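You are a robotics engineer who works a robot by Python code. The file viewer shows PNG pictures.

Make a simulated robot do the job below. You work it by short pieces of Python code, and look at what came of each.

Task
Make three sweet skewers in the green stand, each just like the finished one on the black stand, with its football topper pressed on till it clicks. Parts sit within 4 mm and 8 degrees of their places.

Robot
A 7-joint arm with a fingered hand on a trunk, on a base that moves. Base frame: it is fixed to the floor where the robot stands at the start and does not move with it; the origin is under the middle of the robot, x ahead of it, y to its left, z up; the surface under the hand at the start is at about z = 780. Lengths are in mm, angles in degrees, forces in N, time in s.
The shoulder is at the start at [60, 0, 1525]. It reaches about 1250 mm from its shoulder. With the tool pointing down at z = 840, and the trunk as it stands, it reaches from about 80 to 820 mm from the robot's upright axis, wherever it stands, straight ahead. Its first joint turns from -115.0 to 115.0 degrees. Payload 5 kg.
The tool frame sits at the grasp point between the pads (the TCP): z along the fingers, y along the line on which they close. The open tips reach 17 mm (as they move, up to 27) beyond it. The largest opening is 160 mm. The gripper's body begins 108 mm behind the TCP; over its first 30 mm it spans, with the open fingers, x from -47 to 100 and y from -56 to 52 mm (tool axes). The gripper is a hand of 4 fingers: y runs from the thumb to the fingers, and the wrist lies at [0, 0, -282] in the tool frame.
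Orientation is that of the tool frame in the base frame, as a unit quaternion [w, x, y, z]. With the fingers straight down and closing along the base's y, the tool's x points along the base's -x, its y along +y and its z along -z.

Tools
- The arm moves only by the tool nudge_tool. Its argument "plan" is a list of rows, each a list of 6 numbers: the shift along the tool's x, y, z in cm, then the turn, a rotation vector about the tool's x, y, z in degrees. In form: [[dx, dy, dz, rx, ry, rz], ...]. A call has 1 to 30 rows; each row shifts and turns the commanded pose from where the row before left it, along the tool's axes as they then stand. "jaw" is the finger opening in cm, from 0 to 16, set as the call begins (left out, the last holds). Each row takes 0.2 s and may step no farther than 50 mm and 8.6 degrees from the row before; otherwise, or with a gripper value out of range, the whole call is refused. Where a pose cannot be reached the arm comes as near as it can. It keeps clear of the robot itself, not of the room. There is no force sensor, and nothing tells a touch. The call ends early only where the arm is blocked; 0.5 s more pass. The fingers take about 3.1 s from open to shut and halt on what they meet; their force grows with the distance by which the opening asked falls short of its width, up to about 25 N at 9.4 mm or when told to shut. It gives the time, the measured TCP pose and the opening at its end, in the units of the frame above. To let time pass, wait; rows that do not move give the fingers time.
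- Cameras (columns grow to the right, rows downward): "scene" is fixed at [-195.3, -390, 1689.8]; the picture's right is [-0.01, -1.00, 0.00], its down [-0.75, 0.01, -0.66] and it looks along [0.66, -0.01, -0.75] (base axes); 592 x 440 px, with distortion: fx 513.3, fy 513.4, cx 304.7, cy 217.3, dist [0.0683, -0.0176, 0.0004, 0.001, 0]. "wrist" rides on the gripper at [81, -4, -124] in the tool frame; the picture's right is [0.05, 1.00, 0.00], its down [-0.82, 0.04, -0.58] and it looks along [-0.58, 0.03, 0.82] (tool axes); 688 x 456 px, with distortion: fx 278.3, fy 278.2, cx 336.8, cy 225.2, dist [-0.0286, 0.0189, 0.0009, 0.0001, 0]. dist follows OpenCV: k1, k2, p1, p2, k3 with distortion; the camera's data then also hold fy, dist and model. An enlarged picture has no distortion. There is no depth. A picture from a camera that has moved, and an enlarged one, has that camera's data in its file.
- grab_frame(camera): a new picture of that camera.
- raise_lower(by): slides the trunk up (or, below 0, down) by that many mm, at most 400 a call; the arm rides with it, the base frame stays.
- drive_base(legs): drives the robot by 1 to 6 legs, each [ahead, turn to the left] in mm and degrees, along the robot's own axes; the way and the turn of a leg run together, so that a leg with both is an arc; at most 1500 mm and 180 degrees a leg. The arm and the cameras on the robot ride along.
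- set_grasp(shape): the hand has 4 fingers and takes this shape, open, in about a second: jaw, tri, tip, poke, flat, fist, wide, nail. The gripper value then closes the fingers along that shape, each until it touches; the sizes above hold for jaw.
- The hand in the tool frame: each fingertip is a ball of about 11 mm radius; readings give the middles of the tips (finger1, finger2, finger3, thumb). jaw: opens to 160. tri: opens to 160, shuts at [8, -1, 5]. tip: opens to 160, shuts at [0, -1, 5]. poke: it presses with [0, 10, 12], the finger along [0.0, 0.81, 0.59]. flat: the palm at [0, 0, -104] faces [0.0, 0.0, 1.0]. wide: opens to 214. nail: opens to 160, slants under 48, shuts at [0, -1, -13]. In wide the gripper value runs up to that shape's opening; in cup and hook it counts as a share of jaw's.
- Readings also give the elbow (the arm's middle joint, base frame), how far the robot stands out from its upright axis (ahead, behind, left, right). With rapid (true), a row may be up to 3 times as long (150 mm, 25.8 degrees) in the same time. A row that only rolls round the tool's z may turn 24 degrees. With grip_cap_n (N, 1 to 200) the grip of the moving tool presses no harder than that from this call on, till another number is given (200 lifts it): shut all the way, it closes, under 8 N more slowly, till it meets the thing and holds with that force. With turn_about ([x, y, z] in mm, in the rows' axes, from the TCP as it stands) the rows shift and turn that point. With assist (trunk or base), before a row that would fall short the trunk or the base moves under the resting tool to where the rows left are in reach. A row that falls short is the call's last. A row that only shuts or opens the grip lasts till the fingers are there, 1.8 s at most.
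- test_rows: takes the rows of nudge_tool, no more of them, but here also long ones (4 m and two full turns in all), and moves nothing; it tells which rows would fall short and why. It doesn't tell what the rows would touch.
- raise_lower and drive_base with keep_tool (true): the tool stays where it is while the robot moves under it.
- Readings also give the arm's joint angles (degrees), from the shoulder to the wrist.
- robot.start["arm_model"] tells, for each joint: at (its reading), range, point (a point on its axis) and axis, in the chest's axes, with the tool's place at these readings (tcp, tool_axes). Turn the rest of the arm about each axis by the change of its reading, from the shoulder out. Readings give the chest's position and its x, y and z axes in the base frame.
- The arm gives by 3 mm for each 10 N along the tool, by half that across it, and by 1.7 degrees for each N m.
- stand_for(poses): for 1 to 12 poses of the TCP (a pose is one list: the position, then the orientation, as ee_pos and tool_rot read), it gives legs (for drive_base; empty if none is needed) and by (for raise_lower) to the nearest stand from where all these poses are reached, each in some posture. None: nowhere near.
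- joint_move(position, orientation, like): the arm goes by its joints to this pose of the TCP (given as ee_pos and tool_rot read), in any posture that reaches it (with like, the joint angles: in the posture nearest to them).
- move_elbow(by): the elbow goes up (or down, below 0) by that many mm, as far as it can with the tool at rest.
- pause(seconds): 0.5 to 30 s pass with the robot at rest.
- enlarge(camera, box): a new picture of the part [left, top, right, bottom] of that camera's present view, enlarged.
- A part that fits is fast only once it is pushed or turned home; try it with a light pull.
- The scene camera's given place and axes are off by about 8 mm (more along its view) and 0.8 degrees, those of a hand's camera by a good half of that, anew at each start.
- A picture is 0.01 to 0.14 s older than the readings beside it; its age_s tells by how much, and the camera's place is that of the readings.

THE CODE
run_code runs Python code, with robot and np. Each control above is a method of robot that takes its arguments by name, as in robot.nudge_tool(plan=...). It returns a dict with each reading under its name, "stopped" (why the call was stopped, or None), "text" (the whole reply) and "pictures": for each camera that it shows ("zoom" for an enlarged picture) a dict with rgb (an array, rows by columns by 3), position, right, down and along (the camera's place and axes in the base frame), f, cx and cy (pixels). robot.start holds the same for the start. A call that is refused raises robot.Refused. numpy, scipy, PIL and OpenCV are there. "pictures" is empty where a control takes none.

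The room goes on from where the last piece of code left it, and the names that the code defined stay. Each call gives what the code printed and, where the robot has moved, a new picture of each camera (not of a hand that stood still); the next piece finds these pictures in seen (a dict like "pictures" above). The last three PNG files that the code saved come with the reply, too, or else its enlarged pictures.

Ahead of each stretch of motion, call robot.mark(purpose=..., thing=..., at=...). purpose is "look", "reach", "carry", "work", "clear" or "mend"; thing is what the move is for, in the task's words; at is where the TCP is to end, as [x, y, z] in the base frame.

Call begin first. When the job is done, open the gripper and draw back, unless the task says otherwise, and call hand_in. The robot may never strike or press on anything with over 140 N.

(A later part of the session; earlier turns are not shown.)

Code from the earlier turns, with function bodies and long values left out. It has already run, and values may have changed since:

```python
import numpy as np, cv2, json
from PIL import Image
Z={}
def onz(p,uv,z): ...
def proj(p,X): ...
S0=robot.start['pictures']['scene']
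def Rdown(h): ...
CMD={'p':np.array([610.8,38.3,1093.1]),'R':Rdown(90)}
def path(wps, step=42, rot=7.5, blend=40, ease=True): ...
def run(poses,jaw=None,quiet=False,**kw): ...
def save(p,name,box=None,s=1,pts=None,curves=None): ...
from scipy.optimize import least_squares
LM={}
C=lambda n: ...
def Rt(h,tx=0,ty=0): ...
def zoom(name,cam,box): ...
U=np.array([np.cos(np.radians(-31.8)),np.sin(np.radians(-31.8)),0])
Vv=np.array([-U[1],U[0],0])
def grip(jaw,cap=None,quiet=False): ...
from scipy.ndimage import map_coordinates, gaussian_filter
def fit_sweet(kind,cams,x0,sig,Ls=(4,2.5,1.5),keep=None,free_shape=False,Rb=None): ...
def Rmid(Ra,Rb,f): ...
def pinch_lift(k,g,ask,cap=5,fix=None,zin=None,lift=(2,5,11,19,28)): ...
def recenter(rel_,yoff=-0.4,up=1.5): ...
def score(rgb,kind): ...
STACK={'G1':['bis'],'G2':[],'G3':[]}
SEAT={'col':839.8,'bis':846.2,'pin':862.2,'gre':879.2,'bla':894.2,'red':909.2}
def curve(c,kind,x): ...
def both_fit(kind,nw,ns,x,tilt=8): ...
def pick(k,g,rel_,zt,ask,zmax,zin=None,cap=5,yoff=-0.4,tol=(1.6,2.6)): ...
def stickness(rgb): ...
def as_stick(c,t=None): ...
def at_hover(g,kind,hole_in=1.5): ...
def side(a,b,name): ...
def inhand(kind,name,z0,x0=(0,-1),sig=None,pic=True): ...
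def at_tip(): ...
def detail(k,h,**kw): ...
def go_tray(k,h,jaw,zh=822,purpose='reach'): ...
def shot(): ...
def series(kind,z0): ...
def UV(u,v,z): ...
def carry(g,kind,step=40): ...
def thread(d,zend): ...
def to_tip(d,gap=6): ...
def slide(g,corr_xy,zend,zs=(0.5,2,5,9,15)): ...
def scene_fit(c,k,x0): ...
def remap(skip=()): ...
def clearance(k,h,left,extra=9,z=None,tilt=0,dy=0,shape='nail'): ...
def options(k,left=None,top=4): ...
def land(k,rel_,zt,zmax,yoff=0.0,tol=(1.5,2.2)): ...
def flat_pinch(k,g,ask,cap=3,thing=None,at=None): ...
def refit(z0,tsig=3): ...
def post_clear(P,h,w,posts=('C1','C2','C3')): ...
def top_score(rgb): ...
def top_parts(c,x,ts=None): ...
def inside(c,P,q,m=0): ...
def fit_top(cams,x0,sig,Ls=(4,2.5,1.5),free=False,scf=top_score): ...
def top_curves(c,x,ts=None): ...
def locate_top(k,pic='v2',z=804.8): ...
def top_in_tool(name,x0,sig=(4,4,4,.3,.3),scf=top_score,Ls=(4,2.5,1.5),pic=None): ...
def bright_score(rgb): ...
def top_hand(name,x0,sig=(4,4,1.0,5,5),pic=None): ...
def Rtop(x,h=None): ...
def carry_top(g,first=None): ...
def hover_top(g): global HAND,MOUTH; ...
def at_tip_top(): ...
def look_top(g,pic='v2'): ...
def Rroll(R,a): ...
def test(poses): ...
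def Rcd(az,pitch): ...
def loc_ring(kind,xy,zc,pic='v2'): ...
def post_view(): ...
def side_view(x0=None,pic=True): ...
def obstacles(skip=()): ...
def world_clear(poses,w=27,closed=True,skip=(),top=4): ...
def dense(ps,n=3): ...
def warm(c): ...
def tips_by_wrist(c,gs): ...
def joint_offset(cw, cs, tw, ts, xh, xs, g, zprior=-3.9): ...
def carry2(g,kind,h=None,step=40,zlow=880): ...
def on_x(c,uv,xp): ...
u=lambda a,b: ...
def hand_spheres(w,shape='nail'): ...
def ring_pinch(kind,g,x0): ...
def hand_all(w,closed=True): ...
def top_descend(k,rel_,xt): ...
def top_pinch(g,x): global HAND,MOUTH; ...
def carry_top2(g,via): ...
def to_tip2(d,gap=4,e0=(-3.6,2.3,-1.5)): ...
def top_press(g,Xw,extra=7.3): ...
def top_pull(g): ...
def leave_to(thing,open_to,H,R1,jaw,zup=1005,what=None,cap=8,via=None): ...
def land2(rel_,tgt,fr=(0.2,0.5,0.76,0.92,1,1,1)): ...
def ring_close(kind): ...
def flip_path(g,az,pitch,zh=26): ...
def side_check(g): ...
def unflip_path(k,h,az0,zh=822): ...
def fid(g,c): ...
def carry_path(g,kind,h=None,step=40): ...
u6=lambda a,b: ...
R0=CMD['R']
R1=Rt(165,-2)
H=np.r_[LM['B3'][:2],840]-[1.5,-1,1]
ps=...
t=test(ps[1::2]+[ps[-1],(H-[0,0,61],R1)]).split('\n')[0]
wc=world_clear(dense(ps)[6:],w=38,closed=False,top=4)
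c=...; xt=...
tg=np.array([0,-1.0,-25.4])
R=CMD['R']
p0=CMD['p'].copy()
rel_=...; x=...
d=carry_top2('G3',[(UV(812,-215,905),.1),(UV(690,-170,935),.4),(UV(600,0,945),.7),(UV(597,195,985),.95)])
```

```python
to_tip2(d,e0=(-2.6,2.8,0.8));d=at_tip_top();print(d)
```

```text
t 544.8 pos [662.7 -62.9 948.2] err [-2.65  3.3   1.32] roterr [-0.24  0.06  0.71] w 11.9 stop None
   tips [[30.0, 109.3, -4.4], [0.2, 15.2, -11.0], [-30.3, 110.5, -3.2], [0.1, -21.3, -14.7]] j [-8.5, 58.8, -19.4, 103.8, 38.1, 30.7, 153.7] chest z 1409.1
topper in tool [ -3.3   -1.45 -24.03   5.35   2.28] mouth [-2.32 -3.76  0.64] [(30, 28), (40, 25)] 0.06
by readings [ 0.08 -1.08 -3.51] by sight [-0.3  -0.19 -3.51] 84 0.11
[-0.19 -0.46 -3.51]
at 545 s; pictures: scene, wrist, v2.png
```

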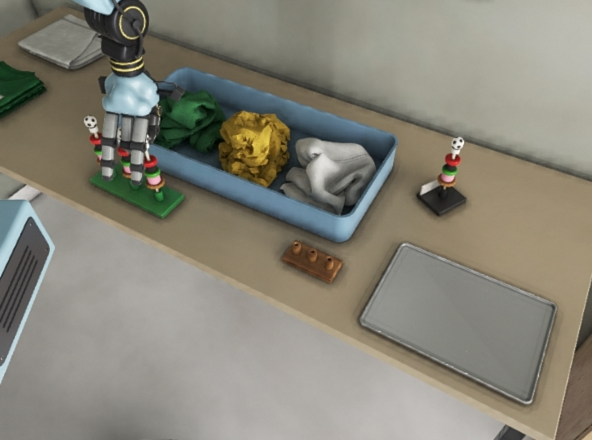

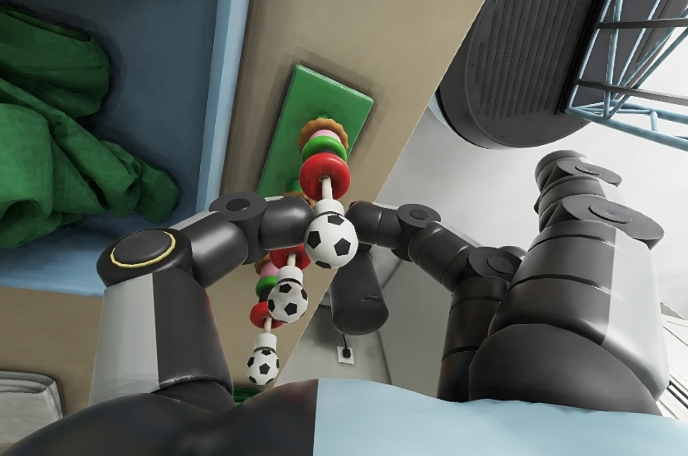

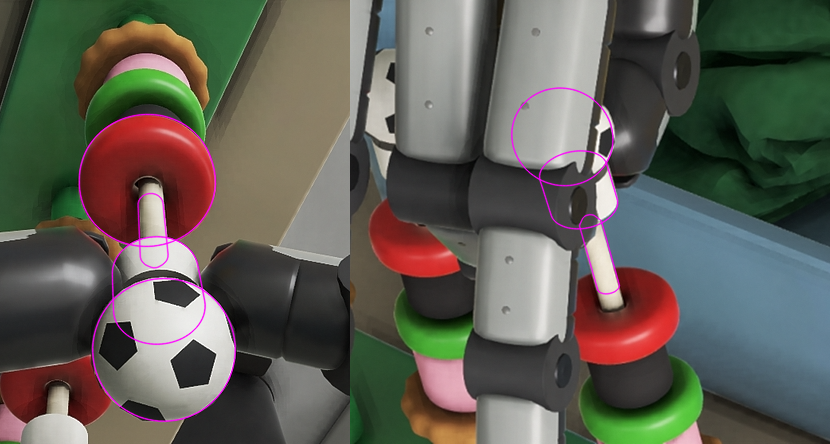

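```python
robot.mark(purpose='work',thing='football topper',at=[*LM['G3'][:2].tolist(),929])
R=CMD['R'];p0=CMD['p'].copy()+[-0.2,-0.5,0]
run([(p0-[0,0,z],R) for z in (0.3,1.2,3,5.5,8.5,11,11)])
Xw=look_top('G3')
```

```text
t 546.3 pos [662.9 -61.9 936.5] err [-2.25  4.8   0.62] roterr [-0.24  0.06  0.71] w 11.9 stop None
   tips [[30.0, 109.3, -4.4], [0.2, 15.2, -11.0], [-30.3, 110.5, -3.2], [0.1, -21.3, -14.7]] j [-8.3, 59.9, -19.0, 103.3, 38.5, 30.1, 153.5] chest z 1409.1
topper in tool [ -3.95  -1.39 -23.92   5.16   5.52] mouth [-1.57 -3.62  0.66] [(32, 28), (34, 29)] 0.08
mouth world [666.71 -61.28 935.52] up [0.03 0.08 1.  ] red in tool [ 0.11 -5.66 27.75  1.33 -3.25] [73] mouth over red centre 27.093712186731512 (model 23.3)
at 546 s; pictures: scene, wrist, v2.png
```

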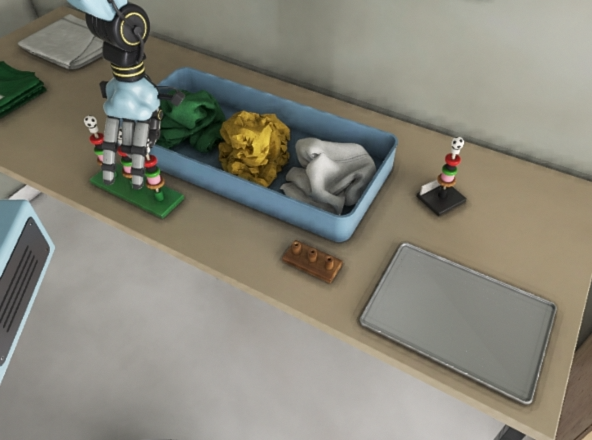

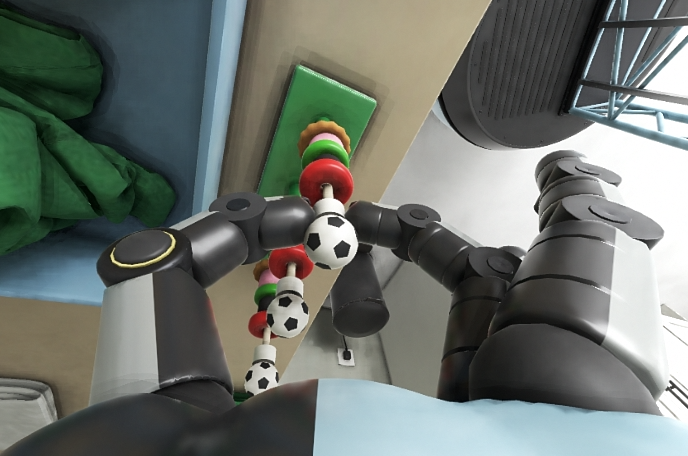

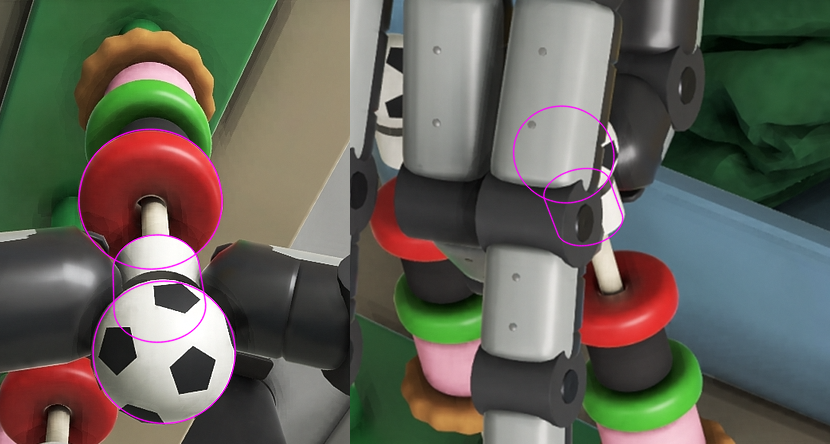

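```python
Xw=top_press('G3',Xw,extra=8.0)
```

```text
topper in tool [ -3.95  -1.39 -23.92   5.16   5.52] mouth [-1.57 -3.62  0.66] [(32, 28), (34, 29)] 0.08
t 548.7 pos [658.5 -65.5 927.7] err [-1.87  3.43  5.43] roterr [-0.01 -0.04  0.61] w 12.4 stop None
   tips [[30.0, 94.6, 4.5], [0.5, 13.7, -13.3], [-29.8, 94.1, 4.9], [0.7, -20.3, -13.7]] j [-2.0, 59.6, -13.8, 104.4, 41.4, 27.7, 147.2] chest z 1409.1
topper in tool [ -5.53  -1.16 -27.2    5.07   7.83] mouth [-2.16 -3.34 -2.73] [(23, 24), (39, 29)] 0.07
mouth world [662.35 -64.5  930.11] up [0.01 0.04 1.  ] red in tool [-0.05 -5.47 19.88  1.35  0.72] [62] mouth over red centre 22.610569879663917 (model 23.3)
at 549 s; pictures: scene, wrist, v2.png
```

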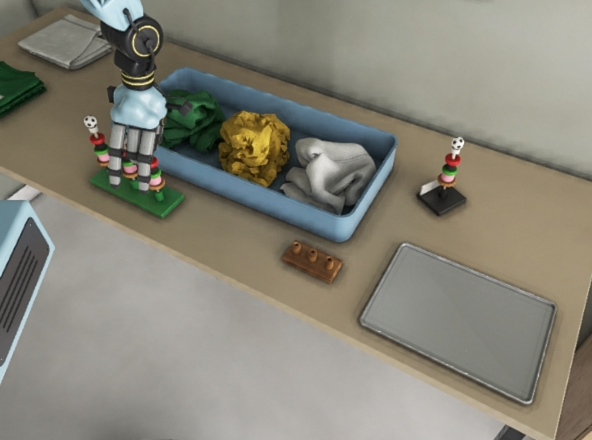

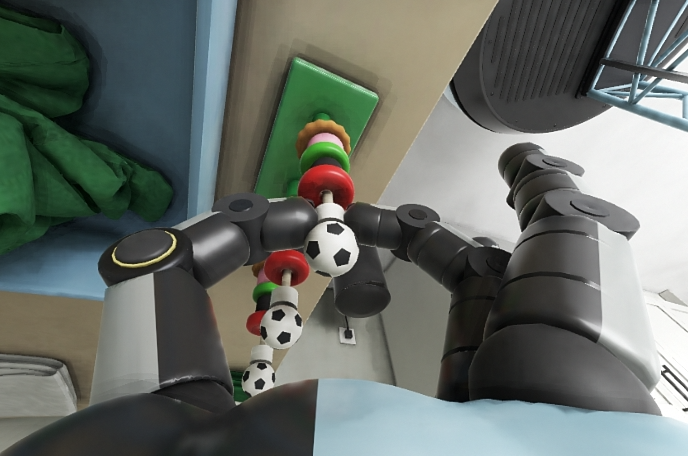

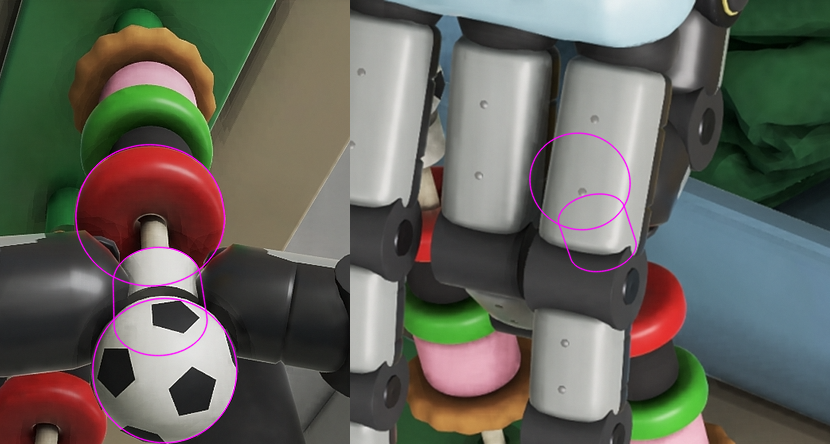

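```python
Xw=top_pull('G3')
```

```text
t 550.2 pos [658.  -64.8 935.6] err [-2.37  4.13  1.33] roterr [0.07 0.04 0.45] w 10.8 stop None
   tips [[29.8, 93.3, 5.3], [0.5, 13.9, -12.1], [-29.8, 94.1, 4.9], [-0.6, -20.9, -14.5]] j [-2.5, 58.7, -14.2, 105.0, 41.2, 28.2, 147.5] chest z 1409.1
topper in tool [ -5.07  -1.16 -24.79   5.72   7.5 ] mouth [-1.84 -3.63 -0.32] [(23, 25), (37, 27)] 0.08
mouth world [661.85 -63.81 935.73] up [-0.    0.03  1.  ] red in tool [ 0.11 -6.11 23.43 -3.57  4.23] [72] mouth over red centre 23.755307126661588 (model 23.3)
at 550 s; pictures: scene, wrist, v2.png, v1.png
```

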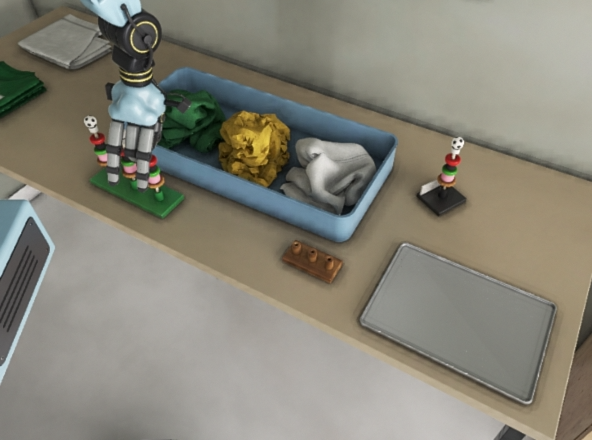

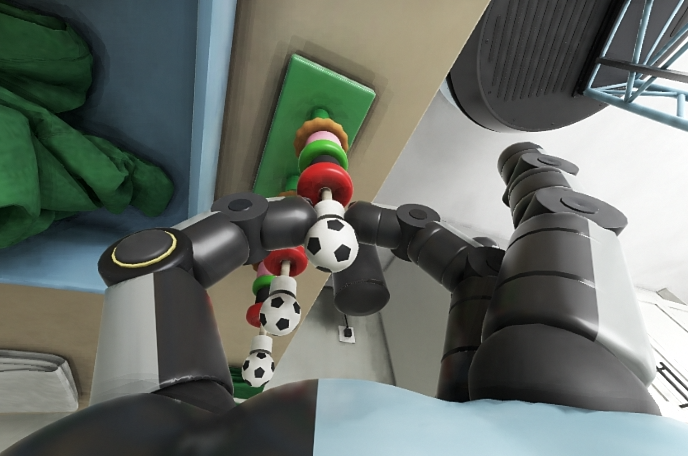

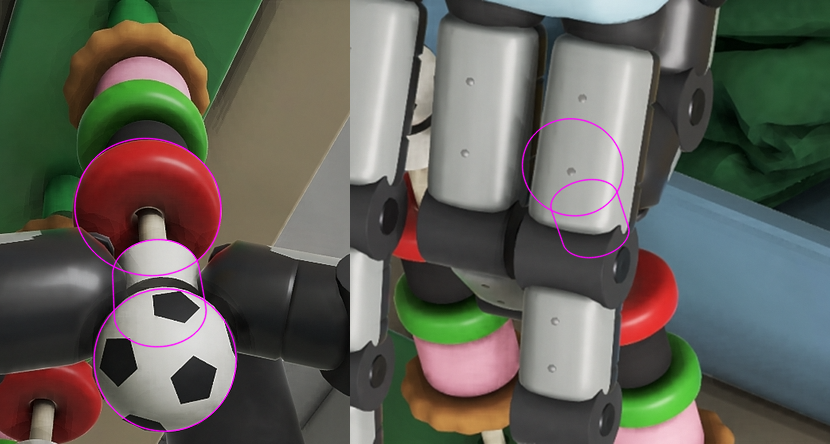

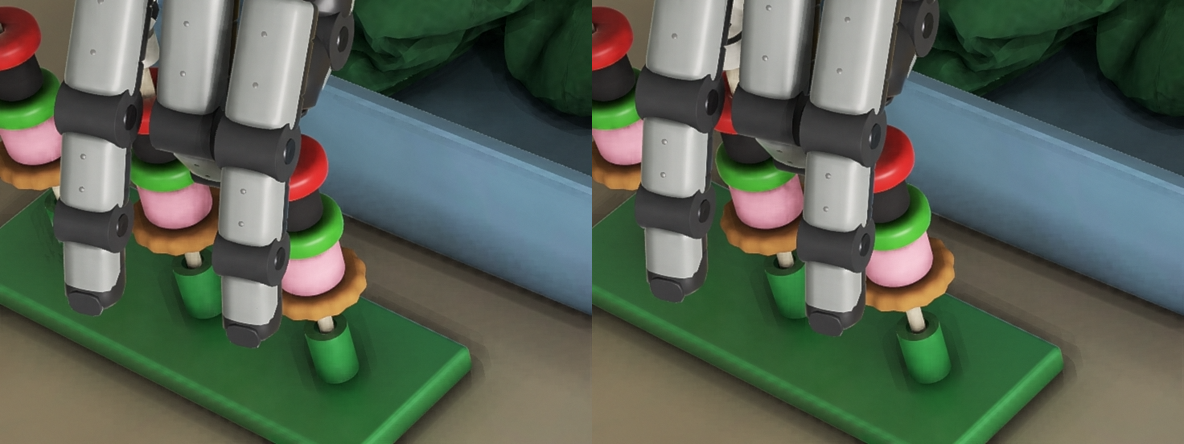

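```python
R=CMD['R'];p0=CMD['p'].copy()
run([(p0-[0,0,z],R) for z in (2,4,5.5,6,6)]);STACK['G3'].append('top')
p0=CMD['p'].copy()
robot.mark(purpose='clear',thing='football topper',at=UV(470,470,1070).round(1).tolist());grip(42,8,quiet=True)
ps=path([(np.r_[p0[:2],1020],R),(UV(470,470,1070),Rdown(178))],step=40,rot=7,blend=35)
t=test(ps).split('\n')[0];wc=world_clear(dense(ps)[6:],w=42,closed=False,top=3);print(t,wc)
if t.startswith('every'): r=run(ps+[ps[-1]]*2)
uv=proj(C(S0),np.r_[LM['G2'][:2],880]);zoom('fin','scene',[uv[0]-62,uv[1]-55,uv[0]+62,uv[1]+48]);save(Z['fin'],'v1',s=1.7)
```

```text
t 551.7 pos [657.6 -65.7 928.1] err [-2.77  3.23 -0.17] roterr [0.08 0.03 0.61] w 11.5 stop None
   tips [[29.8, 93.3, 5.3], [0.5, 13.9, -12.1], [-29.8, 94.1, 4.9], [0.5, -20.4, -14.5]] j [-2.2, 59.4, -14.0, 104.6, 41.5, 27.8, 147.2] chest z 1409.1
every row is in reach [('G3ball', (25.0, 0, 'thumb')), ('G3slv', (49.9, 0, 'thumb')), ('G3stick', (52.7, 0, 'thumb'))]
t 556.0 pos [ 640.7  157.3 1069.5] err [-6.42  5.52 -0.5 ] roterr [-0.24  0.09  0.38] w 41.2 stop None
   tips [[30.1, 123.8, -14.4], [0.1, 32.6, -11.4], [-30.9, 124.6, -15.3], [-0.4, -34.3, -13.5]] j [-36.9, 46.0, -27.3, 112.6, 39.4, 31.0, 163.5] chest z 1409.1
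at 556 s; pictures: scene, wrist, v1.png
```

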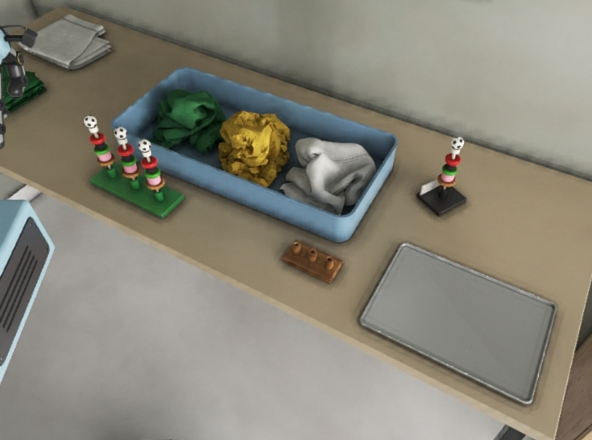

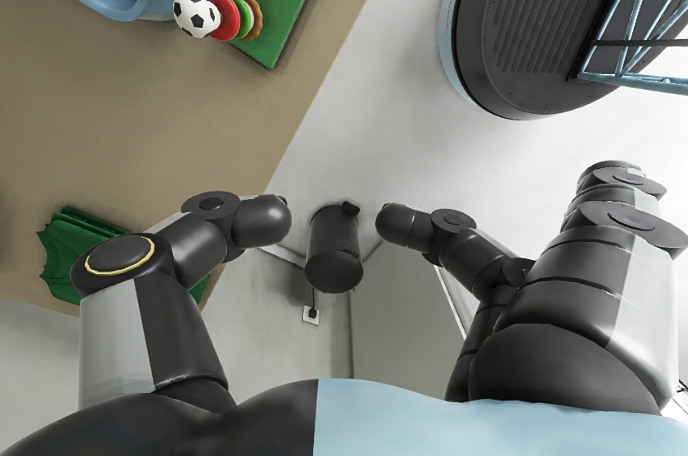

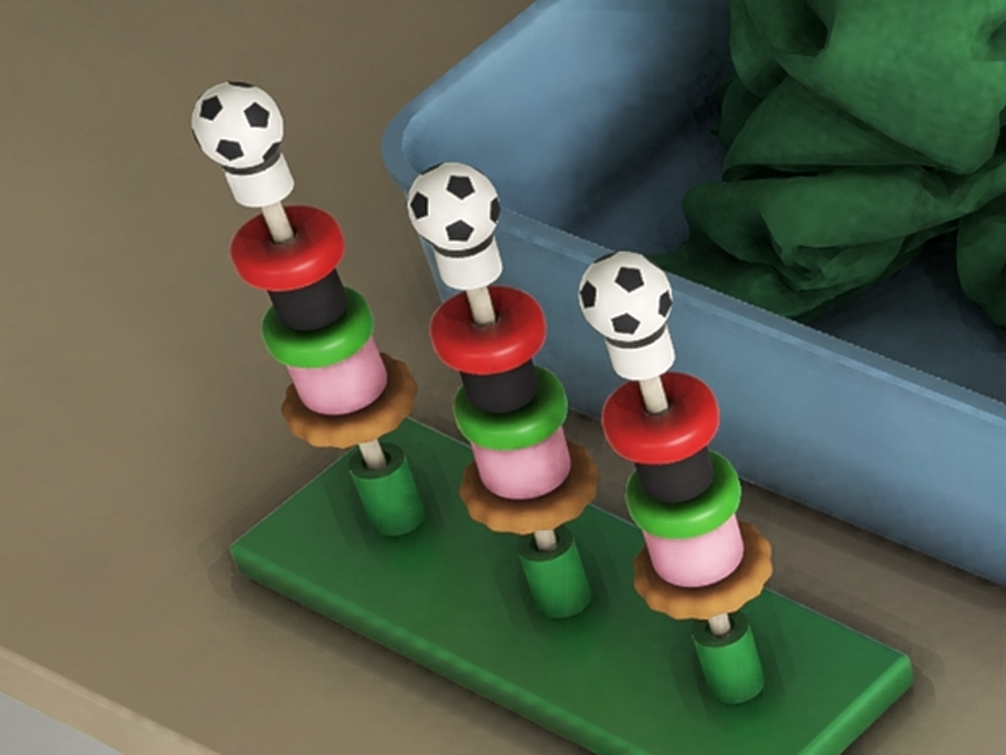

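```python
def audit(name,base):
    uv=proj(C(S0),np.r_[base[:2],890]);zoom('au','scene',[uv[0]-45,uv[1]-45,uv[0]+45,uv[1]+45]);c=C('au');piv=np.r_[base[:2],806.]
    y,ts,ne,md=fit_top([c],[*base[:2],957,0,0],[6,6,.01,3,3],Ls=(8,4,2,1.5));lean0=(y[:2]-base[:2])/151
    obs={'top':y[:3]};cur=top_curves(c,y)
    for k in('bis','pin','gre','red'):
        z=SEAT[k];x,sh,ne,md,E=fit_sweet(k,[c],[*(base[:2]+lean0*(z-806)),z,0,0],[3,3,.01,2,2],Ls=(3,2,1.2));obs[k]=x[:3];cur.append(curve(c,k,x))
    def off(P,Q):
        v=Q-c['position'];v/=np.linalg.norm(v);d=P-Q;return d-v*(d@v)
    def res(p): return np.concatenate([off(piv+np.r_[p[:2],1]*(SEAT[k]-806)+np.r_[p[2:4],0],obs[k]) for k in('bis','pin','gre','red')]+[p[2:4]/1.5])
    p=least_squares(res,[0,0,0,0]).x;ax=np.r_[p[:2],1];hs={}
    for k,Q in obs.items(): hs[k]=round(float(least_squares(lambda s:off(piv+np.r_[p[2:4],0]+ax*s[0],Q),[100.]).x[0]+806),1)
    print(name,'lean deg',np.degrees(np.hypot(*p[:2])).round(1),'foot shift',p[2:4].round(1),hs,'topper tilt',y[3:].round(1))
    return save(c,None,curves=cur)[:,130:330+60]
ims=[audit(g,LM[g]) for g in('G1','G2','G3')]+[audit('model',LM['MS'])]
Image.fromarray(np.hstack(ims)).save('v1.png')
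a=robot.start['pictures']['scene']['rgb'].astype(np.uint8);b=robot.grab_frame(camera='scene')['pictures']['scene']['rgb'].astype(np.uint8)
Image.fromarray(np.vstack([np.hstack([a,b]),np.hstack([cv2.addWeighted(a,.5,b,.5,0),np.clip(cv2.absdiff(a,b).astype(int)*3,0,255).astype(np.uint8)])])).save('v2.png')
```

```text
G1 lean deg 2.2 foot shift [-0.3  0.2] {'top': 958.1, 'bis': 847.2, 'pin': 860.9, 'gre': 878.6, 'red': 909.9} topper tilt [-2.8  3.1]
G2 lean deg 2.4 foot shift [-0.8  0.1] {'top': 958.8, 'bis': 846.4, 'pin': 860.5, 'gre': 879.1, 'red': 910.1} topper tilt [-1.1  5.4]
G3 lean deg 0.3 foot shift [-0.4 -0. ] {'top': 958.2, 'bis': 847.2, 'pin': 860.2, 'gre': 879.1, 'red': 910.0} topper tilt [-1.7  1.8]
model lean deg 0.3 foot shift [-0.2  0. ] {'top': 957.1, 'bis': 846.8, 'pin': 861.1, 'gre': 879.1, 'red': 909.6} topper tilt [0.2 0.4]
at 556 s; pictures: v1.png, v2.png
```

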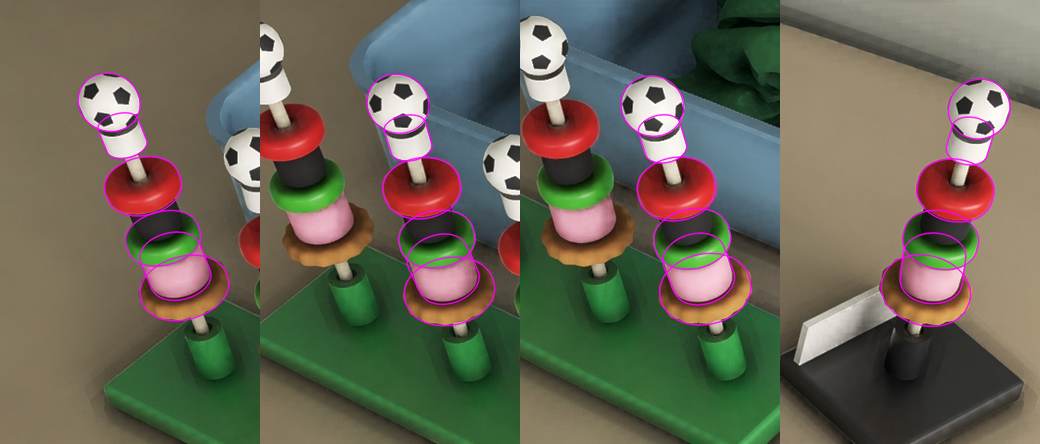

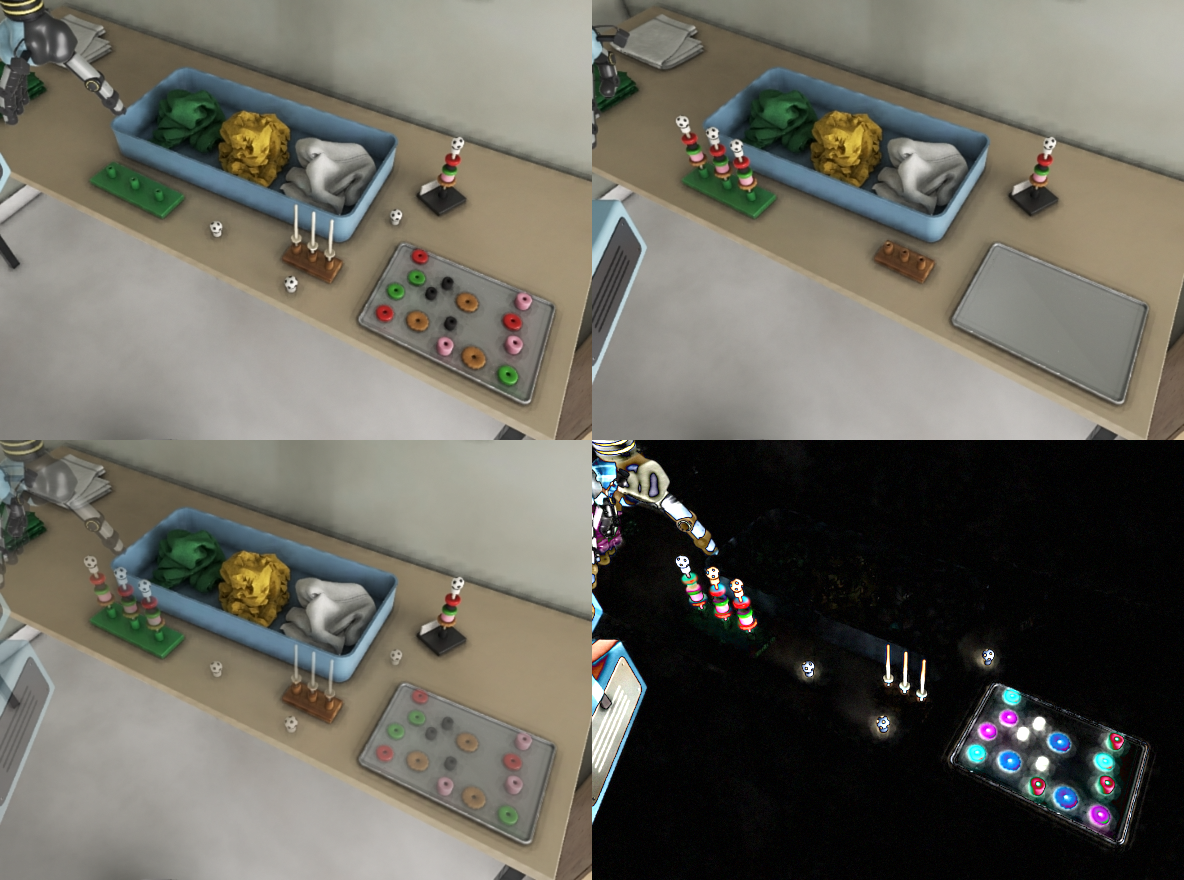

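```python
zoom('w1','wrist',[150,0,290,80]);ims=[]
def top2(g,wn,scf):
    uv=proj(C(S0),np.r_[LM[g][:2],935]);zoom('au','scene',[uv[0]-28,uv[1]-25,uv[0]+28,uv[1]+22]);cs=C('au');cw=dict(C(wn));cw['scf']=scf
    y0=fit_top([cs],[*LM[g][:2],957,0,0],[6,6,.01,3,3],Ls=(8,4,2,1.5))[0]
    y,ts,ne,md=fit_top([cs,cw],y0,[3,3,3,4,4],Ls=(4,2.5,1.5,1.2))
    r0=fit_sweet('red',[cs],[*(LM[g][:2]+(y0[:2]-LM[g][:2])*.68),909.5,0,0],[3,3,.01,2,2],Ls=(3,2))[0]
    x,sh,n2,m2,E=fit_sweet('red',[cs,cw],r0,[3,3,3,3,3],Ls=(4,2.5,1.5))
    print(g,wn,'ball',y,ne,round(md,2),'| red',x,n2,round(m2,2),'| ball over red',round(np.linalg.norm(y[:3]-x[:3]),1))
    ims.append(cv2.resize(save(cw,None,curves=top_curves(cw,y)+[curve(cw,'red',x)]),(600,398)));ims.append(cv2.resize(save(cs,None,curves=top_curves(cs,y)+[curve(cs,'red',x)]),(530,398)))
def grad_any(rgb):
    f=gaussian_filter(rgb.astype(float),(1,1,0));return np.clip(np.abs(f-np.median(f[-60:,-200:].reshape(-1,3),0)).sum(2)/60,0,1.4)
top2('G1','w1',top_score)
top2('G2','hw2',grad_any)
Image.fromarray(np.vstack([np.hstack(ims[:2]),np.hstack(ims[2:])])).save('v1.png')
```

```text
G1 w1 ball [741.74  68.84 957.59  -2.33   1.46] [(65, 57), (39, 32)] 0.1 | red [740.98  67.29 909.8   -2.07   0.34] [84, 43] 0.11 | ball over red 47.8
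G2 hw2 ball [704.55  -4.55 955.9    0.39   4.33] [(65, 57), (13, 0)] 0.12 | red [702.63  -3.81 908.63   1.38  -0.71] [84, 63] 0.14 | ball over red 47.3
at 556 s; pictures: v1.png
```

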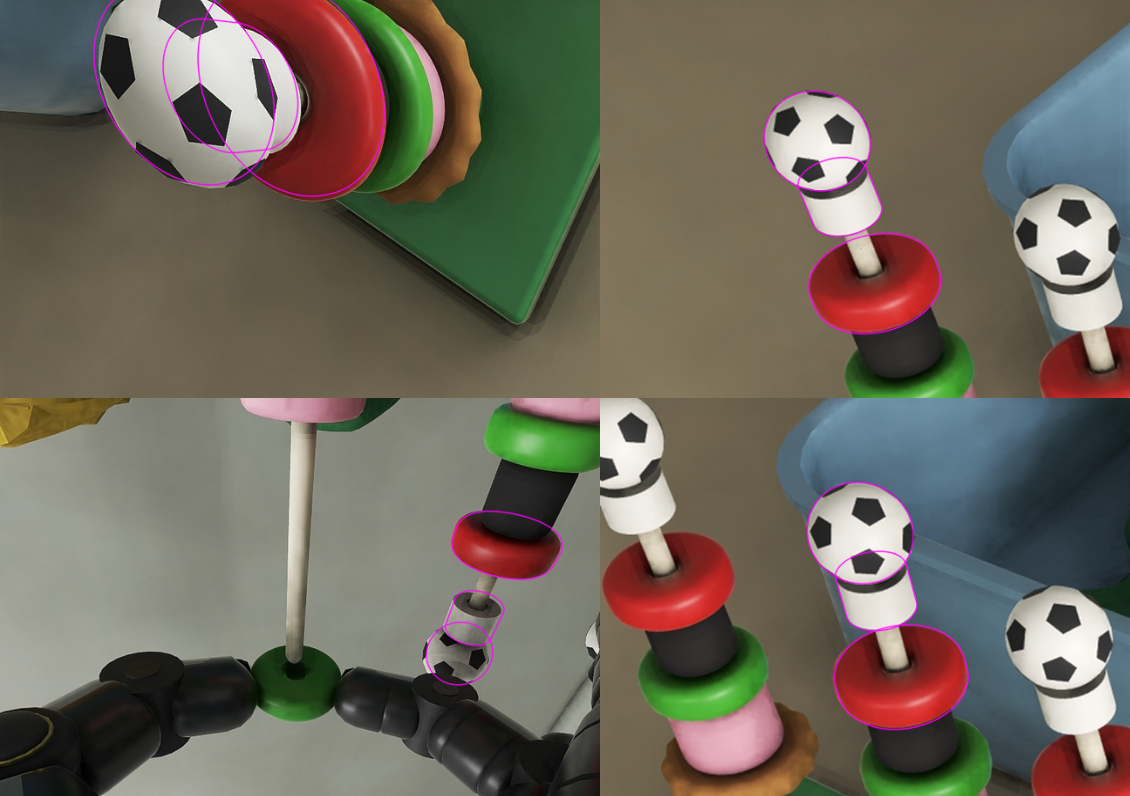

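Request:
hand_in()

```text
Handed in.
```

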